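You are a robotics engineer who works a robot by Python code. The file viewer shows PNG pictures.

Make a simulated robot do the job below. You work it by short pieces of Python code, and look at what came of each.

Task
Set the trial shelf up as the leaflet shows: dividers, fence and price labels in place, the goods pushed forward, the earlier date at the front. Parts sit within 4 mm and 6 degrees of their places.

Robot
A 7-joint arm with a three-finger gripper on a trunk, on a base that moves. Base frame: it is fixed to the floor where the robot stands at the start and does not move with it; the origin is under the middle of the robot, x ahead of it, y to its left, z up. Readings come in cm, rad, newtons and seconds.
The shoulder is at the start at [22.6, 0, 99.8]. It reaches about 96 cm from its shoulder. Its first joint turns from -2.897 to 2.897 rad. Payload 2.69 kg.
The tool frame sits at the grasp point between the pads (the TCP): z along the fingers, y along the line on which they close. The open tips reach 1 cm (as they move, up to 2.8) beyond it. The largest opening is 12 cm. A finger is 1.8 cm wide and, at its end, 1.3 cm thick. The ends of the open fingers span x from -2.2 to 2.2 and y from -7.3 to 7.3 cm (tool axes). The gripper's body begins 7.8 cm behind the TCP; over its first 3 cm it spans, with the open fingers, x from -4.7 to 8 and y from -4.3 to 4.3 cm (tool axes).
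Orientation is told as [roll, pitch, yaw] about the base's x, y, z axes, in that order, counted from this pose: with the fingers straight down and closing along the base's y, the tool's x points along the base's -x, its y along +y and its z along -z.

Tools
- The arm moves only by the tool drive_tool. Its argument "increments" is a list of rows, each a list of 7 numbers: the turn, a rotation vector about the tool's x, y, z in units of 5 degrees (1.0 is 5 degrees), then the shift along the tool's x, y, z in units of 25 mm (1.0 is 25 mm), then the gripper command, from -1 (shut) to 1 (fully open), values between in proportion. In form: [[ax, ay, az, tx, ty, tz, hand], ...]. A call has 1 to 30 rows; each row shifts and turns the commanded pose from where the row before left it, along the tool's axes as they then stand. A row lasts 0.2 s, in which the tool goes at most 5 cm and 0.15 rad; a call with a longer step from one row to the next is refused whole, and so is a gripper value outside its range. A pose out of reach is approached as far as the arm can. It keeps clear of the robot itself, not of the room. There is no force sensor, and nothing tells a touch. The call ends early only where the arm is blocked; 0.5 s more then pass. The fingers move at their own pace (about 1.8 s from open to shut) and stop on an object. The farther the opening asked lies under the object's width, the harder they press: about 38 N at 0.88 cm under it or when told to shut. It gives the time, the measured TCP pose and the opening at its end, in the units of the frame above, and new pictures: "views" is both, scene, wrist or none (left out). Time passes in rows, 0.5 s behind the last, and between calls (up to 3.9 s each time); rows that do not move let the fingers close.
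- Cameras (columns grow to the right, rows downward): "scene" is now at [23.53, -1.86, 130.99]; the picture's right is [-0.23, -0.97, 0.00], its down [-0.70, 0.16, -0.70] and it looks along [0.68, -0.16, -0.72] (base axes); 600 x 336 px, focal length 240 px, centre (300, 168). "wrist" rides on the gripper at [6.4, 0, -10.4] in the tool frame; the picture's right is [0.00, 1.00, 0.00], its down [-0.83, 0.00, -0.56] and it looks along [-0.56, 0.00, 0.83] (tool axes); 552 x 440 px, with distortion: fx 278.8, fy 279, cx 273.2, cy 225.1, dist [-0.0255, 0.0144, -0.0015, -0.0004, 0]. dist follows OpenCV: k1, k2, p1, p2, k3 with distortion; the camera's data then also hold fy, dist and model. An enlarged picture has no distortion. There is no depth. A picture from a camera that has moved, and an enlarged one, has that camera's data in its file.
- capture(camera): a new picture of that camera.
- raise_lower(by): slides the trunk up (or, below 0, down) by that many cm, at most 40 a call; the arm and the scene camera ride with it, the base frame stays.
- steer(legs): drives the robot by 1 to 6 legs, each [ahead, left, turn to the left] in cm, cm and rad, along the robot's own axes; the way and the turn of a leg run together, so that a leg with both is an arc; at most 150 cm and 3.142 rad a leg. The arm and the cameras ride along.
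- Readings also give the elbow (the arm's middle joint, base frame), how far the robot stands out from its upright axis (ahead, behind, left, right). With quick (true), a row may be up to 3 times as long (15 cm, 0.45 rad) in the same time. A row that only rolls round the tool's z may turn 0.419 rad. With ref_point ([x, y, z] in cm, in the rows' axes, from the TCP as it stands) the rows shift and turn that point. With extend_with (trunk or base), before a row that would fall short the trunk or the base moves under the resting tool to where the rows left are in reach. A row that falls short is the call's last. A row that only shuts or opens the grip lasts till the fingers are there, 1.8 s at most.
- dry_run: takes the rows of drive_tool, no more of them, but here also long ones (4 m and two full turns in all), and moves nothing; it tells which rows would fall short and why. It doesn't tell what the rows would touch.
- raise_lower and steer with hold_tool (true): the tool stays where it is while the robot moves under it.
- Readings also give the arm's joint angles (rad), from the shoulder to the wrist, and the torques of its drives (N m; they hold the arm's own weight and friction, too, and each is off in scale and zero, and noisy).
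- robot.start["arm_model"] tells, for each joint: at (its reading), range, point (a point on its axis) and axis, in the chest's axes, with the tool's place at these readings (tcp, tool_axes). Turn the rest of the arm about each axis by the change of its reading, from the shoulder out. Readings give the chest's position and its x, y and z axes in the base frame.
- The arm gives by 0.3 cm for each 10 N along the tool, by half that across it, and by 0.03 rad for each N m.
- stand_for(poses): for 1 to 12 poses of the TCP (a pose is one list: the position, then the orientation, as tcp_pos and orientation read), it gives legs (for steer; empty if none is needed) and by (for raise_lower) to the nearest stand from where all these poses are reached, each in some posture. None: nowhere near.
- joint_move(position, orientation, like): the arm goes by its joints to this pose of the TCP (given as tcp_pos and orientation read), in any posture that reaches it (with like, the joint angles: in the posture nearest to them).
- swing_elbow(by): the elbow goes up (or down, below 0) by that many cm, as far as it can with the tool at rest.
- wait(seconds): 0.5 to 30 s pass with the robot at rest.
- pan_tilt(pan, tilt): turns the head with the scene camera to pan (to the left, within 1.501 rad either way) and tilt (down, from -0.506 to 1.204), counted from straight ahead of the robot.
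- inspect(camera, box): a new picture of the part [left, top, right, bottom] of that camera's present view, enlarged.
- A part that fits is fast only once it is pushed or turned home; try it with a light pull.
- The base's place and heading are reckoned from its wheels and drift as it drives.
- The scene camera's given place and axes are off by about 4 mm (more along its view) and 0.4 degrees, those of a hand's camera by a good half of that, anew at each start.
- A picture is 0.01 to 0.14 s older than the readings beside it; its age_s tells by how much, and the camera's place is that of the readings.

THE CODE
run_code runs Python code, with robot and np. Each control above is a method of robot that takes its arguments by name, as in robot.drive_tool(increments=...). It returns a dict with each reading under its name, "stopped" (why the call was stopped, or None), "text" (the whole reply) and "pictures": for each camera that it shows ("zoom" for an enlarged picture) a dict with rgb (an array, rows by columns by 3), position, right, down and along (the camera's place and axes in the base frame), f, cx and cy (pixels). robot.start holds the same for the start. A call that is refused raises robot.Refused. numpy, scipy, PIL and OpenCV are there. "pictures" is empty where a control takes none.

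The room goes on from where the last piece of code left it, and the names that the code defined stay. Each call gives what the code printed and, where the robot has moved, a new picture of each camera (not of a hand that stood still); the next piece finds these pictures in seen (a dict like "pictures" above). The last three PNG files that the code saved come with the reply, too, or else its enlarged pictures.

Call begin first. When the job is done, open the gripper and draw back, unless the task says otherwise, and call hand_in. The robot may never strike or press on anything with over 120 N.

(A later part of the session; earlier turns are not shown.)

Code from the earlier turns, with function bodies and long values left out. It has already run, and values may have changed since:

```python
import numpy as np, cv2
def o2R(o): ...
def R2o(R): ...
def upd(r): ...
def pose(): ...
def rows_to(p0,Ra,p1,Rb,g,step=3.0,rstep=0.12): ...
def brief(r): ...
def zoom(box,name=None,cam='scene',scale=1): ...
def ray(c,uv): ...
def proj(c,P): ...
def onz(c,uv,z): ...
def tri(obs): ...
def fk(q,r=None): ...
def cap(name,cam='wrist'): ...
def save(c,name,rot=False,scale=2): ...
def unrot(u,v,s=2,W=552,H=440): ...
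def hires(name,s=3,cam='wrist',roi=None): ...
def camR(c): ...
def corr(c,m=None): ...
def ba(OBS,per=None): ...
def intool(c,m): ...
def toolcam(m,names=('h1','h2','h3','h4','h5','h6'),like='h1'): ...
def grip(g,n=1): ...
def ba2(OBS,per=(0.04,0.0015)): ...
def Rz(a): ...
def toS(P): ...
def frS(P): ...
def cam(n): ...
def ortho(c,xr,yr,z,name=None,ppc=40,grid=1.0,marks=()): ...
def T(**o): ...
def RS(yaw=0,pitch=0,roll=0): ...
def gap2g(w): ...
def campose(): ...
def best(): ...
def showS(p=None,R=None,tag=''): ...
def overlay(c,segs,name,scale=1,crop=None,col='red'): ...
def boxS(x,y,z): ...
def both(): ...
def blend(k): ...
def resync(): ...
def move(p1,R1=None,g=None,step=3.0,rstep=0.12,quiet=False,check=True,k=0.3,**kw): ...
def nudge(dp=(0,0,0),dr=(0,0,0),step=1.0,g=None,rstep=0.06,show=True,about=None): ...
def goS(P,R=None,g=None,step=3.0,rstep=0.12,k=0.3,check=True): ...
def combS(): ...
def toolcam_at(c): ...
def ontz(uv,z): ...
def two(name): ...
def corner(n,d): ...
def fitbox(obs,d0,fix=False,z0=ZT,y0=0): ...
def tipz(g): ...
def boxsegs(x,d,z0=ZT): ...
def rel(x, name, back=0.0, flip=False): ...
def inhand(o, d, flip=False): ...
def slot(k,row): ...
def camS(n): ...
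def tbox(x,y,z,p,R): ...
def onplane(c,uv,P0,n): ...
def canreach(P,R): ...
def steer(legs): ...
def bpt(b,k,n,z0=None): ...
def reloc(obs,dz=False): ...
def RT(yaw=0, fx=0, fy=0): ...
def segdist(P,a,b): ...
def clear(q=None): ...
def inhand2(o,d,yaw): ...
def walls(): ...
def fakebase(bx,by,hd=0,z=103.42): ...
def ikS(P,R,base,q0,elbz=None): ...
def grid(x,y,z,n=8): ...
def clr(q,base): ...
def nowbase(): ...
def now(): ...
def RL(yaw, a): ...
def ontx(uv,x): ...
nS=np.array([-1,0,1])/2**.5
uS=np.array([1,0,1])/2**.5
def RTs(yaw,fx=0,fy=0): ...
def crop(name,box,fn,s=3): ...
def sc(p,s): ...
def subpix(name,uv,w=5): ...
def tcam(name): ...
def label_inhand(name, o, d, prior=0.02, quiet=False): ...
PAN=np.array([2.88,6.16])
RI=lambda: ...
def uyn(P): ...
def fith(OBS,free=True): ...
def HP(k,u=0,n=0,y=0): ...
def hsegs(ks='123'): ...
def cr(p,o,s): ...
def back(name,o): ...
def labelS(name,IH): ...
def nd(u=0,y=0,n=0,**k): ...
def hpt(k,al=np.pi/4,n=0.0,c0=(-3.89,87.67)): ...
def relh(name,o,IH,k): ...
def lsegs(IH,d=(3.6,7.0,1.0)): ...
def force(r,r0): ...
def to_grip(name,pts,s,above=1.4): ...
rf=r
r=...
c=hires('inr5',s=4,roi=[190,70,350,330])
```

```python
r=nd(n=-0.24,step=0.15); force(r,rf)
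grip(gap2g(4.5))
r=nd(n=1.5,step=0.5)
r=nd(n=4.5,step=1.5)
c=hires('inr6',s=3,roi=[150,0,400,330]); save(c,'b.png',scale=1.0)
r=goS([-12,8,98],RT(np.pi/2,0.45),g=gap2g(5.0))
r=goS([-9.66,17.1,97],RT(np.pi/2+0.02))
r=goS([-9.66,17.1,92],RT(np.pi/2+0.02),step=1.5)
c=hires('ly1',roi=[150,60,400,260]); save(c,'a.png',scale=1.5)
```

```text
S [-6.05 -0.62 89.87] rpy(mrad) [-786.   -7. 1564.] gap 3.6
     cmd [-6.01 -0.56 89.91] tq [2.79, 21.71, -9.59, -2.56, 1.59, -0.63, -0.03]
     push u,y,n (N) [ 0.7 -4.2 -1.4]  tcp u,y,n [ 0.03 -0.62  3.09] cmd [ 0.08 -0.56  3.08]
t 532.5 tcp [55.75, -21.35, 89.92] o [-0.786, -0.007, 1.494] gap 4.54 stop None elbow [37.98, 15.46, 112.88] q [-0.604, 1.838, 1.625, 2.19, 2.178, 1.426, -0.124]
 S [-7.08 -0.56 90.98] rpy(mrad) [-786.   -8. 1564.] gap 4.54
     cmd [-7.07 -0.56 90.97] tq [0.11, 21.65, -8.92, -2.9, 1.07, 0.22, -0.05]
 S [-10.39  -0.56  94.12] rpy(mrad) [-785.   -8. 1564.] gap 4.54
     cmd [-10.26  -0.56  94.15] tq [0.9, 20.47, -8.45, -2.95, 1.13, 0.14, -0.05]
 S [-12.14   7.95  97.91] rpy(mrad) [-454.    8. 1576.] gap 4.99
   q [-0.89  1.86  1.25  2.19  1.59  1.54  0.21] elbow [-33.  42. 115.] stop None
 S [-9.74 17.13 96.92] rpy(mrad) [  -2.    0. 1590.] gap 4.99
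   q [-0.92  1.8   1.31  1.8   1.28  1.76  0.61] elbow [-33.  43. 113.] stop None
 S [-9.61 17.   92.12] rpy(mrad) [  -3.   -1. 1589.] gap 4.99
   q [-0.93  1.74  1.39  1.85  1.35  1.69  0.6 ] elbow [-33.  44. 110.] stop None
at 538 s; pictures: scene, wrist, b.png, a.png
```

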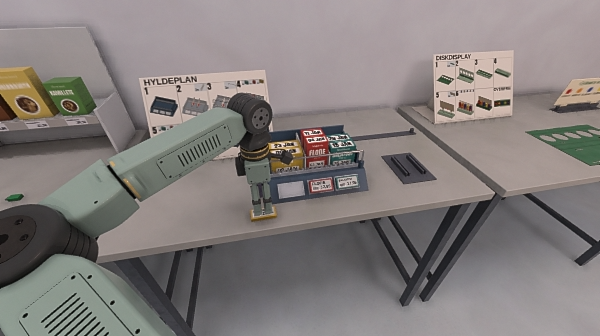

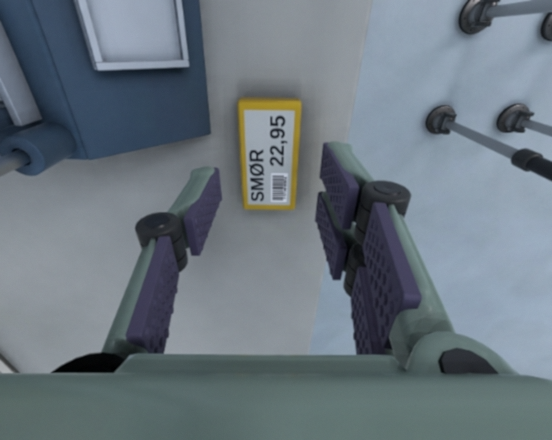

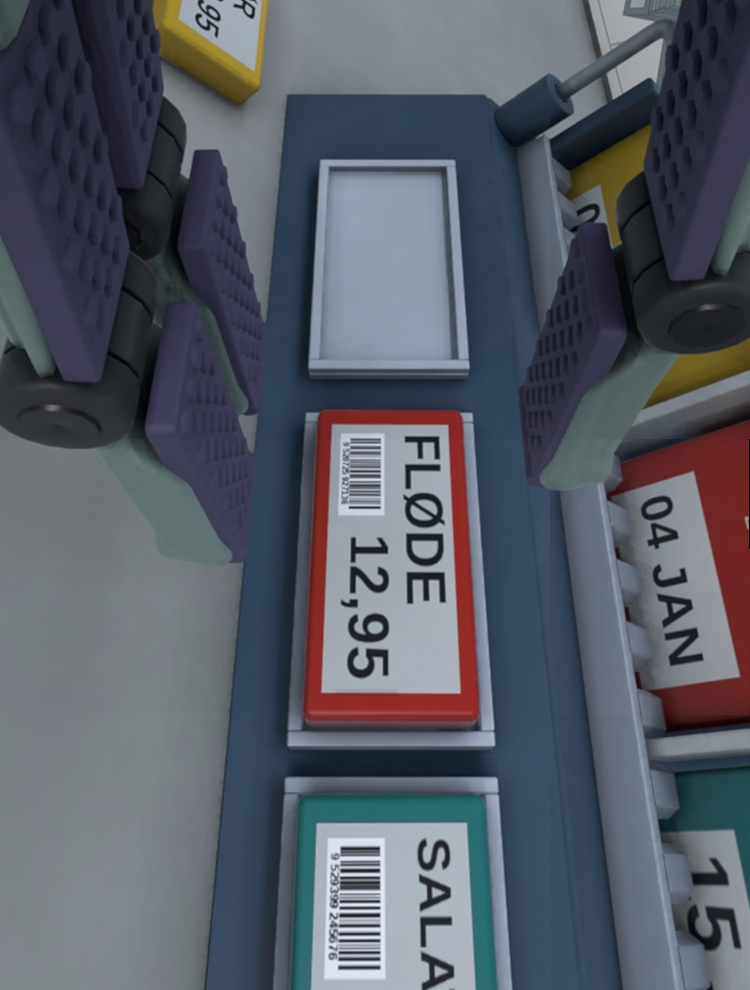

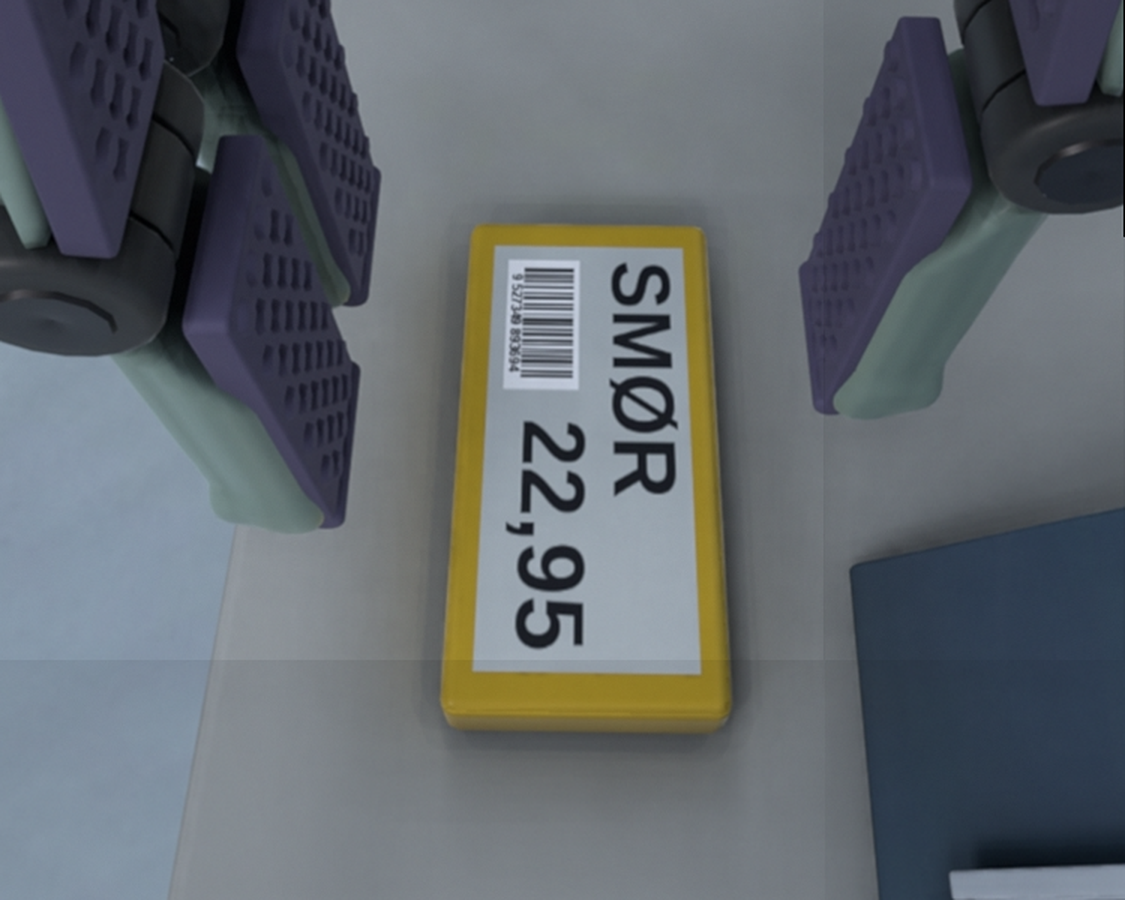

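```python
cl,yw=to_grip('ly1',dict(FL=(495,246),BL=(683,248),BR=(701,675),FR=(472,671)),1.5)
r=goS([cl[0],cl[1]-0.06,89.5],RT(np.pi/2+yw),g=gap2g(4.6),step=1.0)
c=hires('ly2',roi=[150,60,400,260]); save(c,'a.png',scale=1.2)
```

```text
face centre in tool [-0.23 -0.08  6.53] rot mrad [-0. -0.  5.] rms 0.16
label face [-9.54 17.21 85.63] yaw 0.014
 S [-9.55 17.15 89.57] rpy(mrad) [  -6.   -2. 1590.] gap 4.6
   q [-0.93  1.71  1.43  1.87  1.4   1.66  0.59] elbow [-33.  45. 109.] stop None
at 539 s; pictures: scene, wrist, a.png
```

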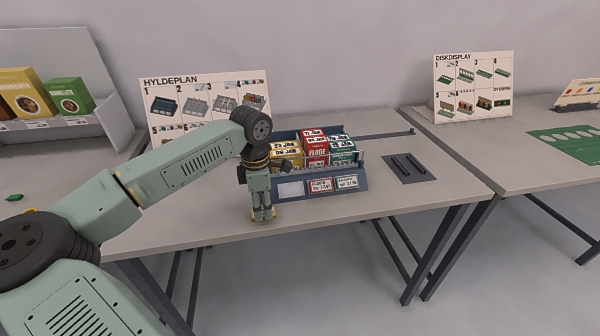

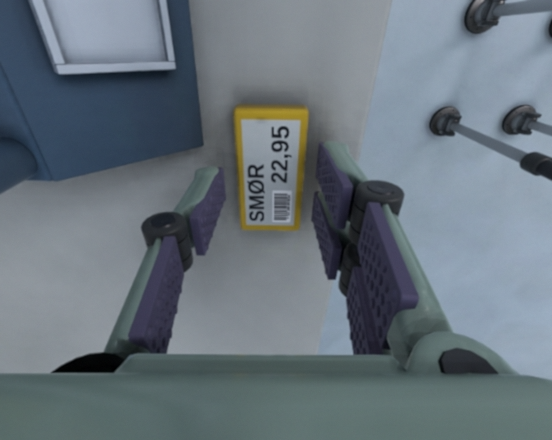

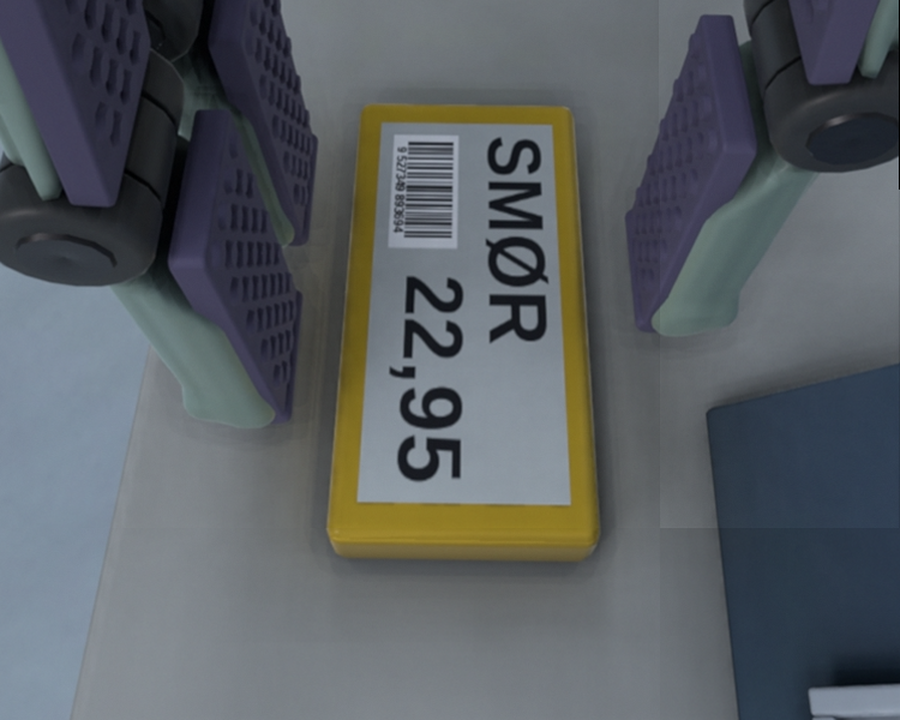

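```python
o={k:subpix('ly2',sc(v,1.2)) for k,v in dict(FL=(381,122),BL=(552,125),BR=(571,505),FR=(357,501)).items()}
p,Rb=label_inhand('ly2',o,PAN,prior=0.01)
r=nudge((-p[1],-(p[0]+0.06),-(p[2]-2.39)),step=0.4)
grip(gap2g(3.8)); grip(gap2g(2.7))
r=nudge((0,0,1.0),step=0.4)
r=nudge((0,0,4.0),step=1.0)
c=hires('ly3',roi=[150,60,400,260]); save(c,'a.png',scale=1.2)
```

```text
face centre in tool [-0.13  0.03  3.84] rot mrad [-1. -0.  5.] rms 0.16
 S [-9.54 17.2  88.01] rpy(mrad) [  -4.   -2. 1590.] gap 4.6
     cmd [-9.57 17.22 88.07] tq [0.22, 24.42, -9.18, -0.84, -0.11, -0.01, -0.06]
t 541.0 tcp [53.41, -3.26, 88.01] o [-0.004, -0.002, 1.511] gap 3.8 stop None elbow [32.02, 25.6, 108.26] q [-0.934, 1.689, 1.443, 1.88, 1.422, 1.653, 0.599]
t 542.3 tcp [53.4, -3.26, 88.02] o [0.001, -0.002, 1.512] gap 3.61 stop None elbow [31.93, 25.55, 108.15] q [-0.932, 1.689, 1.445, 1.874, 1.419, 1.656, 0.599]
 S [-9.5  17.24 89.05] rpy(mrad) [   1.   -2. 1582.] gap 3.61
     cmd [-9.57 17.22 89.07] tq [0.93, 24.69, -8.75, -1.65, -0.24, 0.06, 0.03]
 S [-9.53 17.33 93.14] rpy(mrad) [   0.   -2. 1582.] gap 3.61
     cmd [-9.57 17.22 93.07] tq [0.99, 24.41, -9.17, -1.7, -0.16, 0.09, 0.05]
at 544 s; pictures: scene, wrist, a.png
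```

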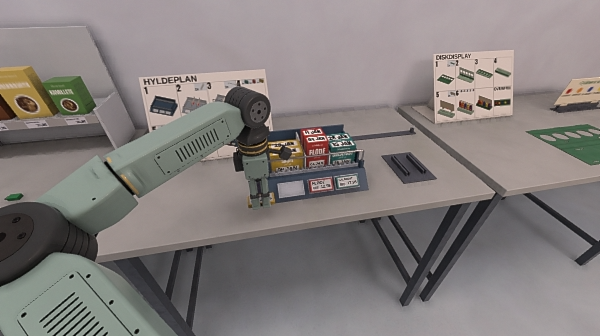

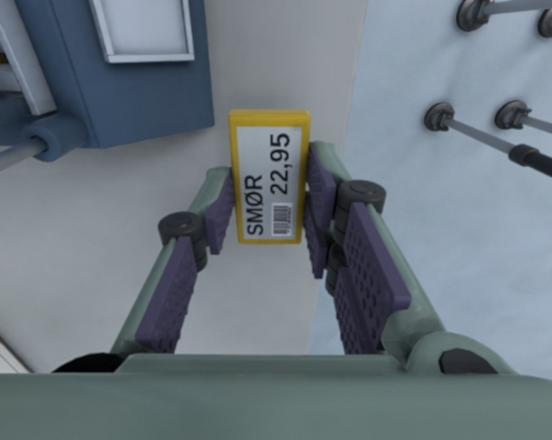

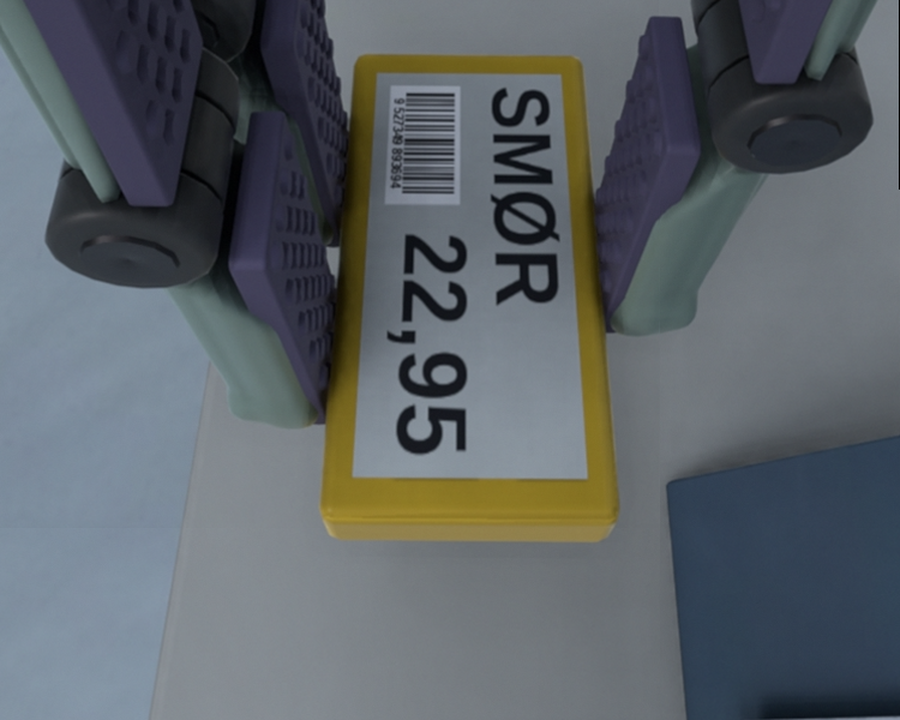

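```python
o={k:subpix('ly3',sc(v,1.2)) for k,v in dict(FL=(376,72),BL=(561,74),BR=(587,479),FR=(352,477)).items()}
IHy=label_inhand('ly3',o,PAN)
dy=IHy[0][0]+0.06
r=goS([-12,14,96],RT(np.pi/2,0.3))
r=goS(HP('1',0.05,9,0.08+dy),RI())
r=goS(HP('1',0.05,4.4,0.08+dy),RI(),step=1.0)
c=hires('iny1',s=4,roi=[190,70,350,330]); save(c,'a.png',scale=1.0)
crop('iny1',(120,780,520,960),'b.png',3)
```

```text
face centre in tool [-0.09 -0.01  2.36] rot mrad [-2.  0. -2.] rms 0.11
 S [-12.06  14.01  96.04] rpy(mrad) [-300.    0. 1570.] gap 3.61
   q [-1.01  1.8   1.26  2.13  1.49  1.58  0.41] elbow [-36.  46. 113.] stop None
 S [-10.27   8.25  94.05] rpy(mrad) [-787.   -2. 1570.] gap 3.61
   q [-0.93  1.82  1.42  2.4   2.08  1.44  0.  ] elbow [-33.  43. 113.] stop None
 S [-6.94  8.2  90.65] rpy(mrad) [-785.   -2. 1570.] gap 3.61
   q [-0.89  1.78  1.54  2.32  2.19  1.39  0.02] elbow [-32.  43. 111.] stop None
at 548 s; pictures: scene, wrist, a.png, b.png
```

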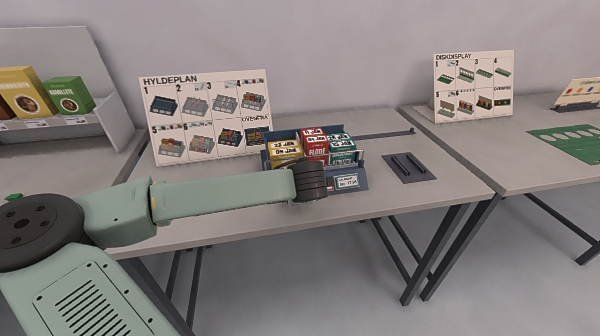

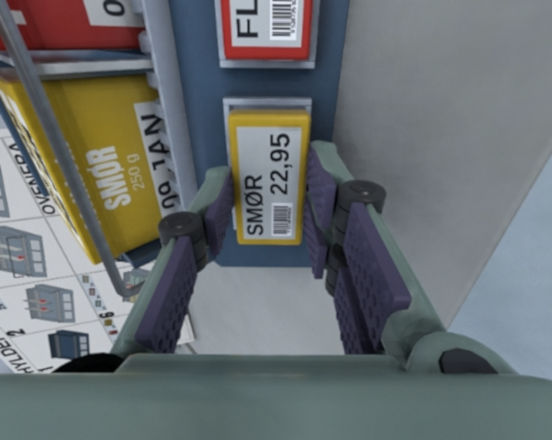

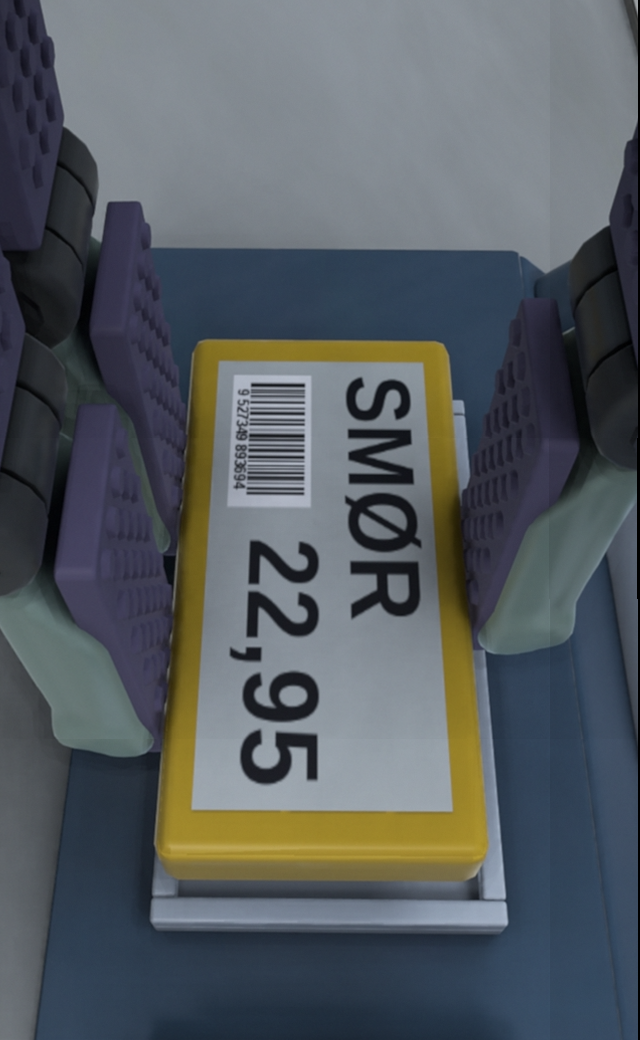

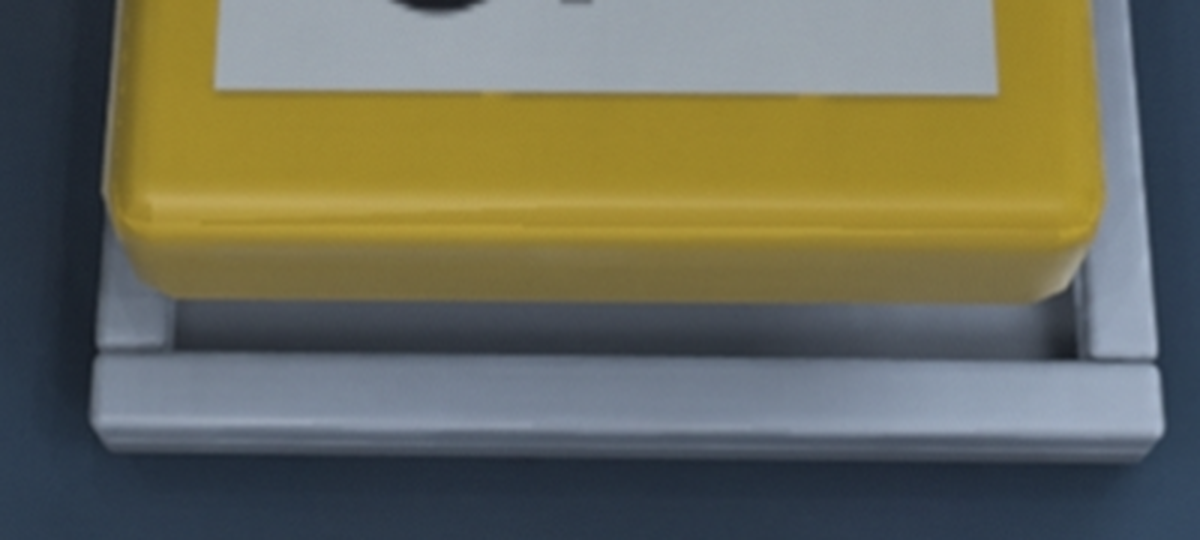

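```python
oi={k:subpix('iny1',v) for k,v in dict(FL=(219,360),BL=(423,362),BR=(453,812),FR=(191,809)).items()}
IHy=label_inhand('iny1',oi,PAN)
OY={k:cr(v,(120,780),3) for k,v in {'1BR':(89,420),'1TR':(1166,431),'1BRi':(169,351),'1TRi':(1087,360)}.items()}
OY.update({'1TL':np.array([465,400.])})
d,rv=relh('iny1',OY,IHy,'1')
r=nudge(uS*(-d[0])+[0,0.15-d[1],0]+nS*(0.2-d[2]),dr=nS*-0.003,step=0.25); rf=r; force(r,rf)
c=hires('iny2',s=4,roi=[190,70,350,330]); save(c,'a.png',scale=1.0)
crop('iny2',(120,780,520,960),'b.png',3)
```

```text
face centre in tool [-0.1  -0.01  2.37] rot mrad [-3.  0. -2.] rms 0.07
label vs pocket u,y,n [-0.13  0.07  0.9 ] rot mrad [2. 3. 5.] rms 0.9 shift [-0.08  0.03  0.1 ]
 S [-6.29  8.32 90.32] rpy(mrad) [-786.   -1. 1570.] gap 3.61
     cmd [-6.37  8.32 90.37] tq [0.48, 20.97, -8.51, -1.83, 1.33, 0.11, -0.03]
     push u,y,n (N) [0. 0. 0.]  tcp u,y,n [0.17 8.32 3.57] cmd [0.15 8.32 3.66]
at 549 s; pictures: scene, wrist, a.png, b.png
```

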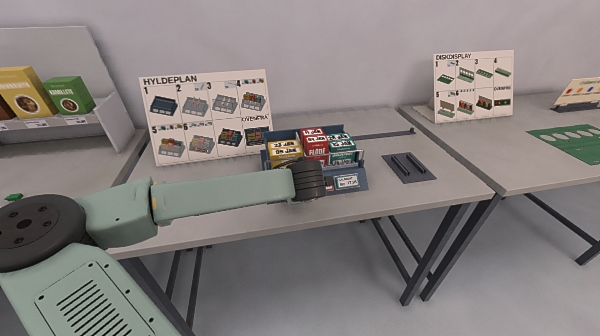

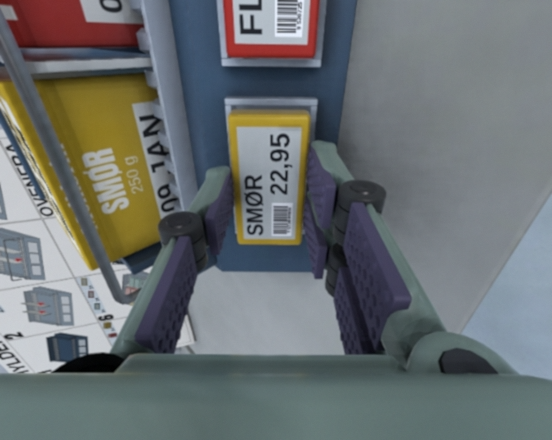

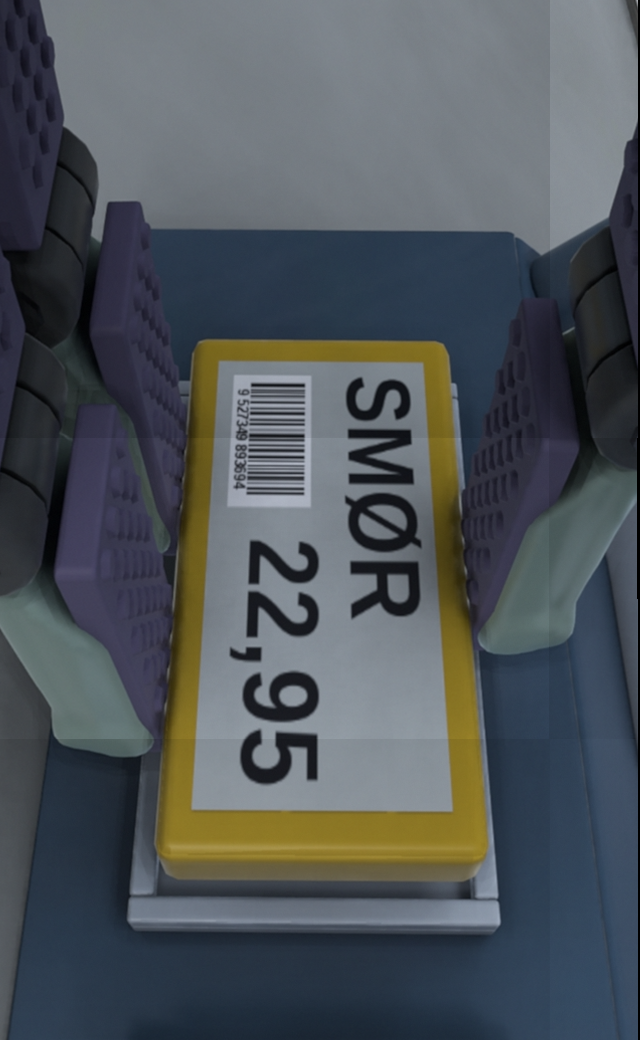

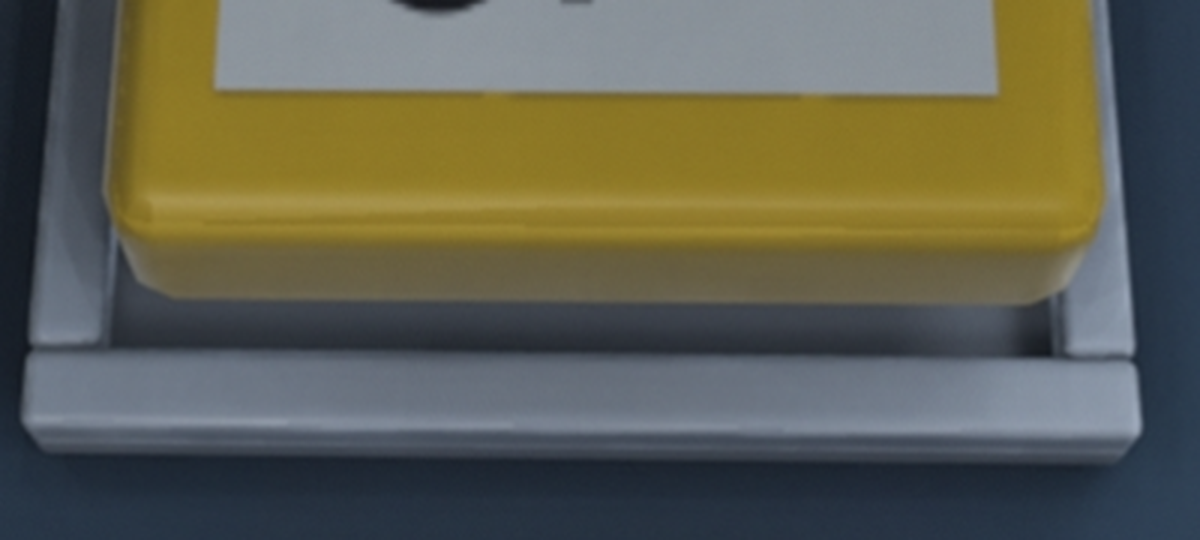

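```python
r=nudge(uS*-0.05+[0,-0.06,0]+nS*-0.18,dr=nS*-0.002,step=0.15); rf=r; force(r,rf)
c=hires('iny3',s=4,roi=[190,70,350,330]); save(c,'a.png',scale=1.0)
crop('iny3',(120,780,520,960),'b.png',3)
```

```text
S [-6.42  8.38 90.21] rpy(mrad) [-785.   -1. 1570.] gap 3.61
     cmd [-6.28  8.26 90.2 ] tq [-0.25, 20.1, -8.8, -1.77, 1.29, -0.05, -0.14]
     push u,y,n (N) [0. 0. 0.]  tcp u,y,n [0.01 8.38 3.58] cmd [0.1  8.26 3.48]
at 550 s; pictures: scene, wrist, a.png, b.png
```

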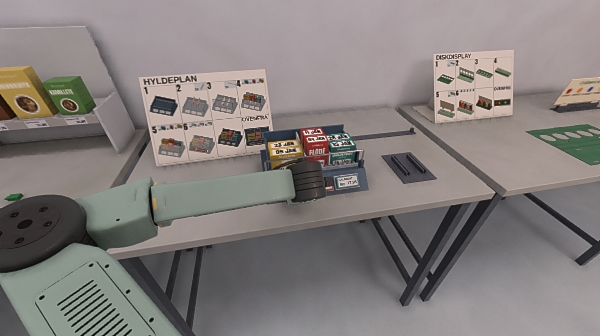

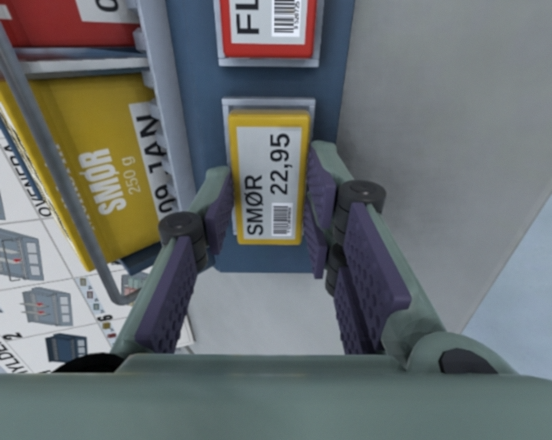

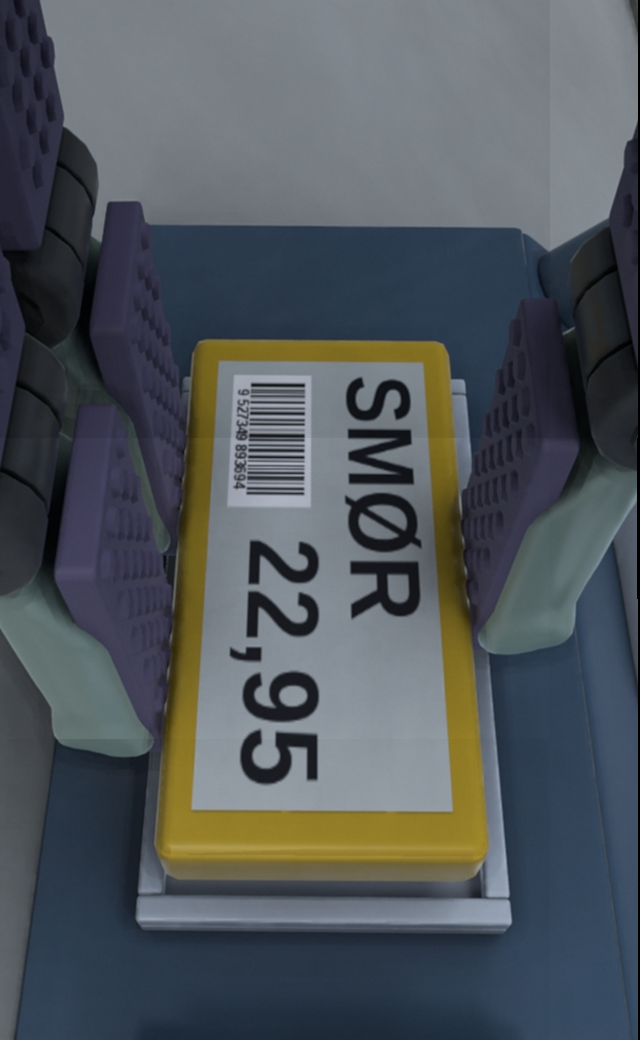

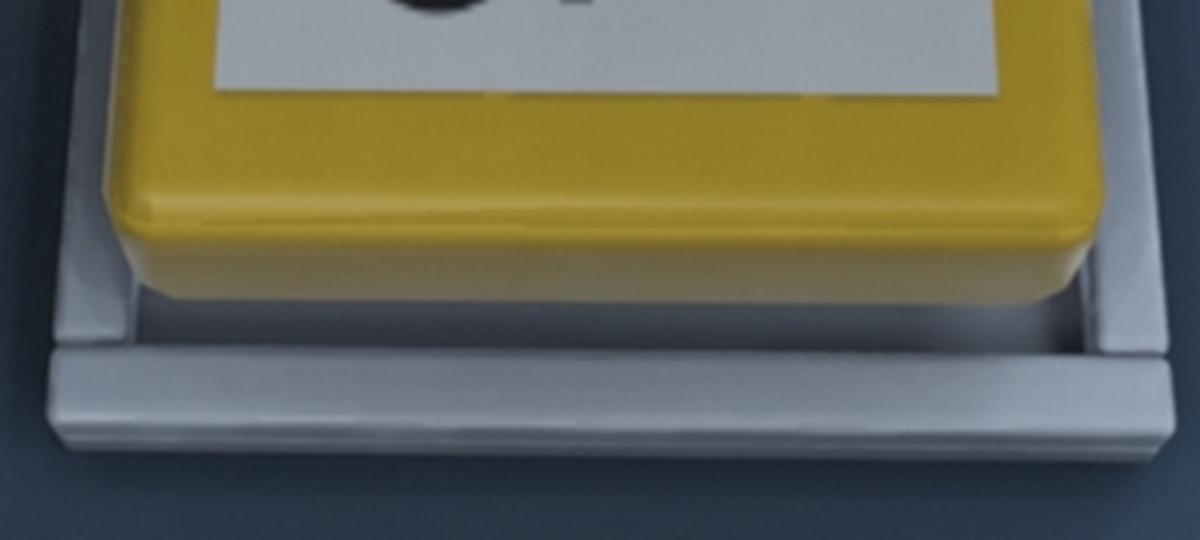

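```python
r=nd(u=0.015,y=-0.04,n=-0.12,step=0.15); force(r,rf)
c=hires('iny4',s=4,roi=[190,70,350,330])
crop('iny4',(120,780,520,960),'b.png',3);crop('iny4',(150,300,490,440),'a.png',3)
```

```text
S [-6.33  8.25 90.08] rpy(mrad) [-785.   -1. 1570.] gap 3.61
     cmd [-6.18  8.22 90.13] tq [0.05, 21.58, -9.15, -1.78, 1.16, -0.11, 0.08]
     push u,y,n (N) [-0.2 -0.1  1.8]  tcp u,y,n [-0.02  8.25  3.43] cmd [0.12 8.22 3.36]
at 551 s; pictures: scene, wrist, b.png, a.png
```

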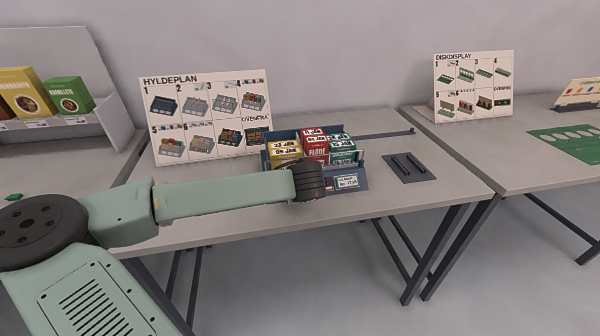

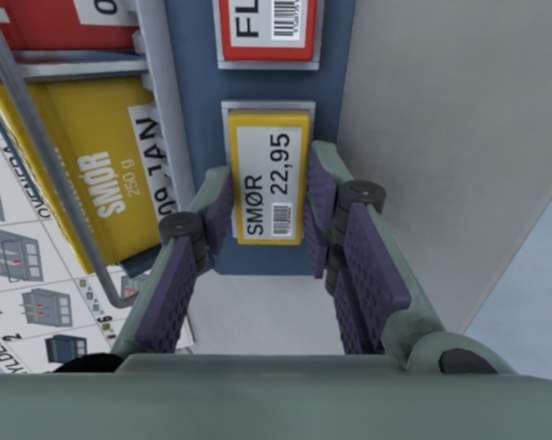

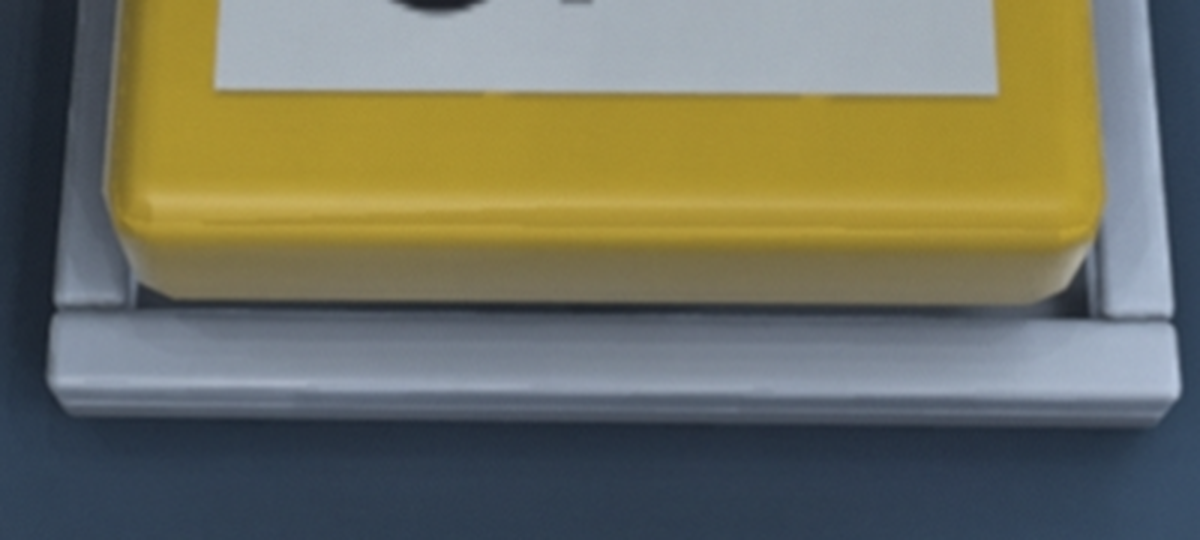

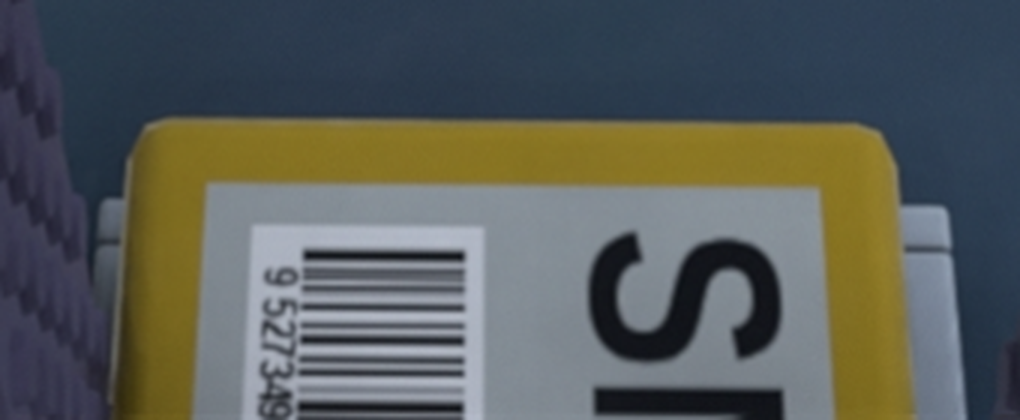

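```python
r=nd(u=0.04,y=0.02,n=-0.1,step=0.15); force(r,rf)
for i in range(3):
    r=nd(n=-0.15,step=0.15); force(r,rf)
c=hires('iny5',s=4,roi=[190,70,350,330])
crop('iny5',(120,780,520,960),'b.png',3);crop('iny5',(150,300,490,440),'a.png',3)
```

```text
S [-6.07  8.4  90.18] rpy(mrad) [-785.   -2. 1570.] gap 3.61
     cmd [-6.08  8.24 90.09] tq [-0.4, 20.29, -9.05, -2.0, 1.19, -0.1, 0.02]
     push u,y,n (N) [-0.1 -0.1  0.2]  tcp u,y,n [0.23 8.4  3.31] cmd [0.16 8.24 3.26]
 S [-6.07  8.27 89.99] rpy(mrad) [-785.   -2. 1571.] gap 3.61
     cmd [-5.98  8.24 89.98] tq [0.36, 20.9, -9.0, -2.37, 1.18, -0.01, 0.04]
     push u,y,n (N) [-0.1  0.1  0.3]  tcp u,y,n [0.1  8.27 3.18] cmd [0.16 8.24 3.11]
 S [-5.89  8.35 89.95] rpy(mrad) [-785.   -2. 1570.] gap 3.61
     cmd [-5.87  8.24 89.87] tq [0.41, 20.52, -9.09, -2.16, 1.09, -0.19, 0.05]
     push u,y,n (N) [-0.4 -0.6  0.1]  tcp u,y,n [0.2  8.35 3.03] cmd [0.16 8.24 2.96]
 S [-5.89  8.34 89.95] rpy(mrad) [-785.   -2. 1568.] gap 3.61
     cmd [-5.76  8.24 89.77] tq [1.22, 19.98, -8.13, -2.35, 1.22, -0.25, 0.0]
     push u,y,n (N) [-0.2 -1.1 -2.9]  tcp u,y,n [0.19 8.34 3.02] cmd [0.16 8.24 2.81]
at 552 s; pictures: scene, wrist, b.png, a.png
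```

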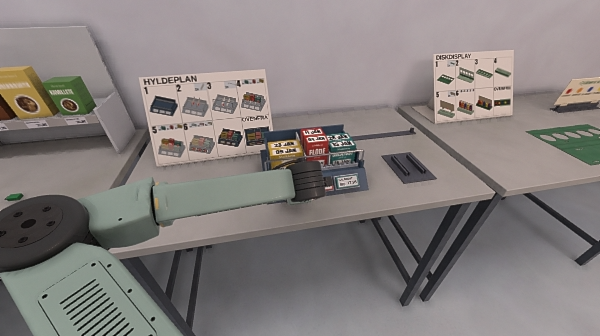

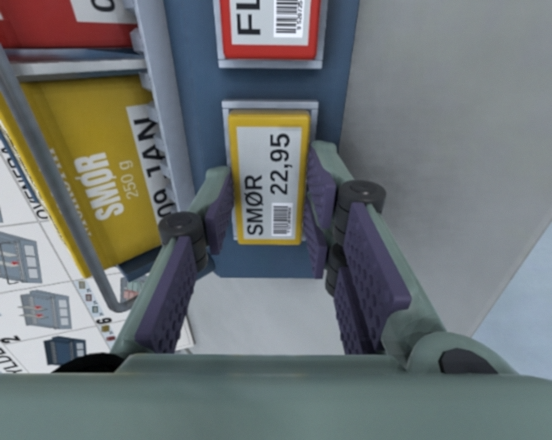

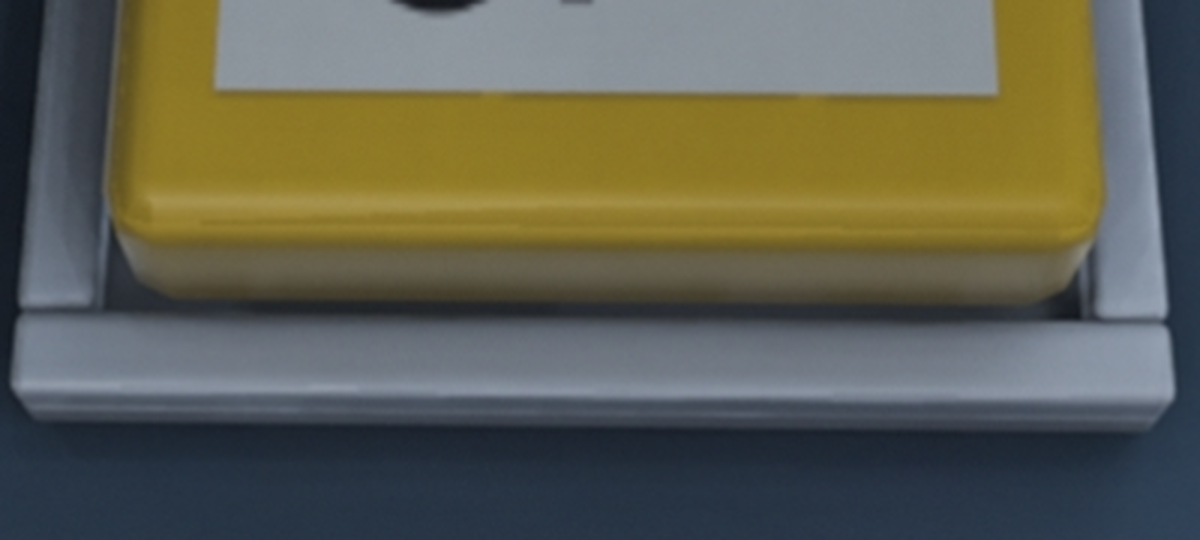

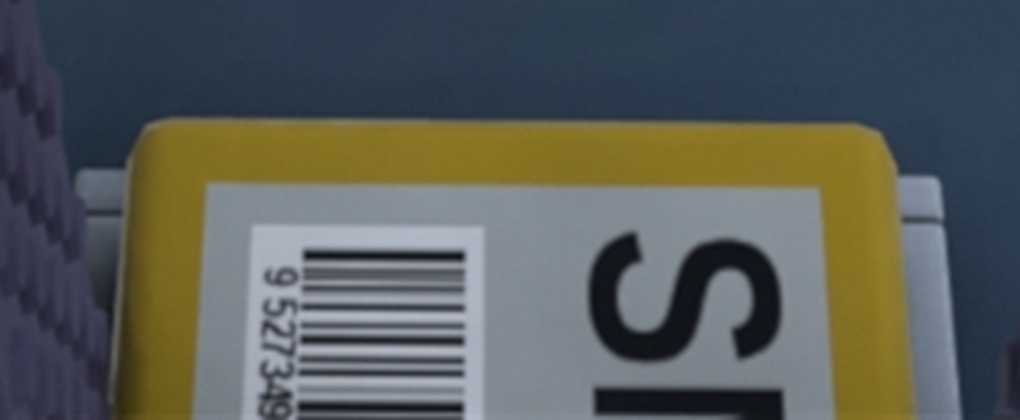

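```python
r=nd(n=-0.15,step=0.15); force(r,rf)
r=nd(n=0.35,step=0.15); force(r,rf)
for i in range(2):
    r=nd(n=0.11,step=0.11); force(r,rf)
c=hires('iny6',s=4,roi=[190,70,350,330])
crop('iny6',(120,780,520,960),'b.png',3)
```

```text
S [-5.89  8.34 89.94] rpy(mrad) [-785.   -1. 1568.] gap 3.61
     cmd [-5.66  8.24 89.66] tq [1.57, 18.66, -7.39, -3.68, 1.44, -0.4, 0.0]
     push u,y,n (N) [ 0.8 -2.  -8.6]  tcp u,y,n [0.19 8.34 3.02] cmd [0.16 8.24 2.66]
 S [-5.9   8.34 89.94] rpy(mrad) [-785.   -1. 1568.] gap 3.61
     cmd [-5.9   8.24 89.91] tq [-0.48, 21.26, -9.42, -1.39, 1.26, 0.05, -0.04]
     push u,y,n (N) [0.  0.6 3.1]  tcp u,y,n [0.18 8.34 3.03] cmd [0.16 8.24 3.01]
 S [-6.03  8.27 89.96] rpy(mrad) [-785.   -2. 1570.] gap 3.61
     cmd [-5.98  8.24 89.99] tq [1.24, 21.53, -9.67, -2.4, 1.21, -0.19, -0.11]
     push u,y,n (N) [ 0.3 -0.7  1.5]  tcp u,y,n [0.1  8.27 3.13] cmd [0.16 8.24 3.12]
 S [-6.04  8.28 90.12] rpy(mrad) [-785.   -1. 1570.] gap 3.61
     cmd [-6.06  8.24 90.07] tq [-0.24, 20.93, -9.58, -1.68, 1.03, -0.04, 0.05]
     push u,y,n (N) [-0.6  0.2  2.8]  tcp u,y,n [0.22 8.28 3.25] cmd [0.16 8.24 3.23]
at 554 s; pictures: scene, wrist, b.png
```

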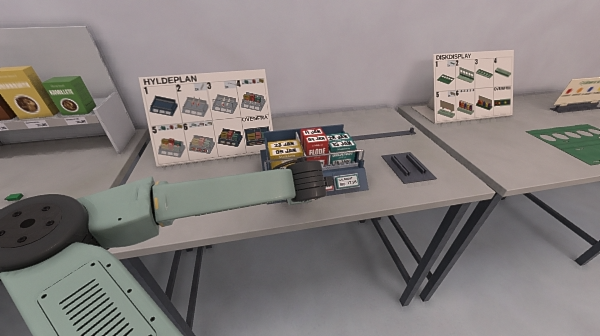

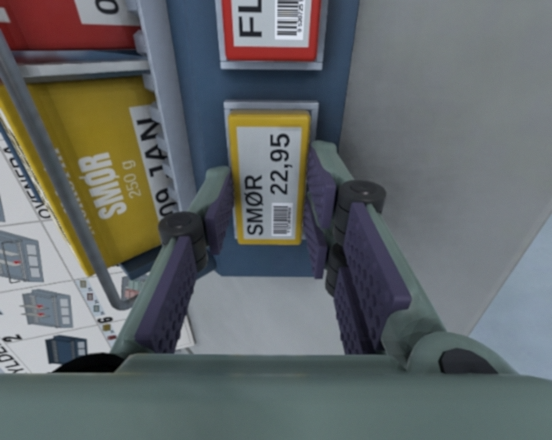

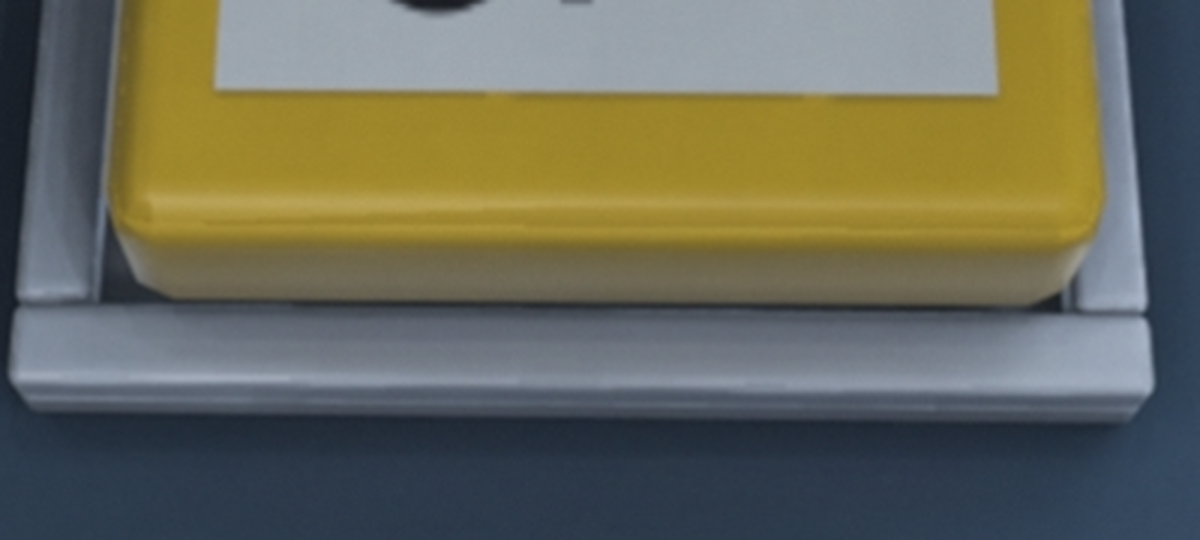

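```python
r=nd(u=-0.03,y=0.02,n=-0.22,step=0.12); force(r,rf)
for i in range(4):
    r=nd(n=-0.14,step=0.14); force(r,rf)
r=upd(robot.wait(seconds=1.0)); force(r,rf)
c=hires('iny7',s=4,roi=[190,70,350,330])
crop('iny7',(120,780,520,960),'a.png',3)
r=nd(n=0.56,step=0.15); force(r,rf)
for i in range(2):
    r=nd(n=0.11,step=0.11); force(r,rf)
c=hires('iny8',s=4,roi=[190,70,350,330])
crop('iny8',(120,780,520,960),'b.png',3)
```

```text
S [-5.97  8.29 89.93] rpy(mrad) [-785.   -2. 1570.] gap 3.61
     cmd [-5.93  8.26 89.89] tq [0.28, 20.79, -8.59, -1.79, 1.3, -0.07, -0.03]
     push u,y,n (N) [ 0.  -0.1 -0. ]  tcp u,y,n [0.13 8.29 3.07] cmd [0.13 8.26 3.01]
 S [-5.98  8.39 89.89] rpy(mrad) [-787.    4. 1568.] gap 3.61
     cmd [-5.83  8.26 89.79] tq [-0.89, 21.03, -8.3, -3.2, 1.06, 0.24, 0.06]
     push u,y,n (N) [-0.4  1.4 -1.8]  tcp u,y,n [0.09 8.39 3.05] cmd [0.13 8.26 2.87]
 S [-6.03  8.33 89.93] rpy(mrad) [-786.    1. 1568.] gap 3.61
     cmd [-5.73  8.26 89.69] tq [1.12, 19.39, -7.66, -3.66, 1.46, -0.18, -0.03]
     push u,y,n (N) [ 0.9 -1.  -6.8]  tcp u,y,n [0.09 8.33 3.11] cmd [0.13 8.26 2.73]
 S [-6.03  8.33 89.93] rpy(mrad) [-786.    2. 1567.] gap 3.61
     cmd [-5.63  8.26 89.59] tq [-0.82, 18.92, -6.5, -3.12, 1.17, 0.03, 0.04]
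     push u,y,n (N) [-0.6  0.2 -7.7]  tcp u,y,n [0.09 8.33 3.11] cmd [0.13 8.26 2.59]
 S [-6.02  8.33 89.93] rpy(mrad) [-786.    2. 1566.] gap 3.61
     cmd [-5.53  8.26 89.49] tq [0.24, 18.1, -5.64, -3.94, 1.11, -0.02, 0.09]
     push u,y,n (N) [ -0.8  -0.3 -11.5]  tcp u,y,n [0.09 8.33 3.11] cmd [0.13 8.26 2.45]
     push u,y,n (N) [-1.2  0.1 -8.4]  tcp u,y,n [0.09 8.33 3.11] cmd [0.13 8.26 2.45]
 S [-6.04  8.32 89.97] rpy(mrad) [-785.   -0. 1569.] gap 3.61
     cmd [-5.93  8.26 89.89] tq [-0.12, 21.11, -8.76, -1.64, 1.11, 0.07, -0.02]
     push u,y,n (N) [-0.6  0.5  1.5]  tcp u,y,n [0.11 8.32 3.15] cmd [0.13 8.26 3.01]
 S [-6.04  8.36 90.  ] rpy(mrad) [-786.    1. 1571.] gap 3.61
     cmd [-6.    8.26 89.97] tq [-0.33, 20.72, -9.08, -1.36, 1.13, 0.05, -0.01]
     push u,y,n (N) [-0.6  0.5  2.3]  tcp u,y,n [0.13 8.36 3.17] cmd [0.13 8.26 3.12]
 S [-6.04  8.36 90.  ] rpy(mrad) [-786.    0. 1571.] gap 3.61
     cmd [-6.08  8.26 90.04] tq [0.62, 20.52, -9.42, -2.27, 1.21, -0.08, -0.04]
     push u,y,n (N) [ 0.1 -0.3  0.8]  tcp u,y,n [0.13 8.36 3.17] cmd [0.13 8.26 3.23]
at 559 s; pictures: scene, wrist, a.png, b.png
```

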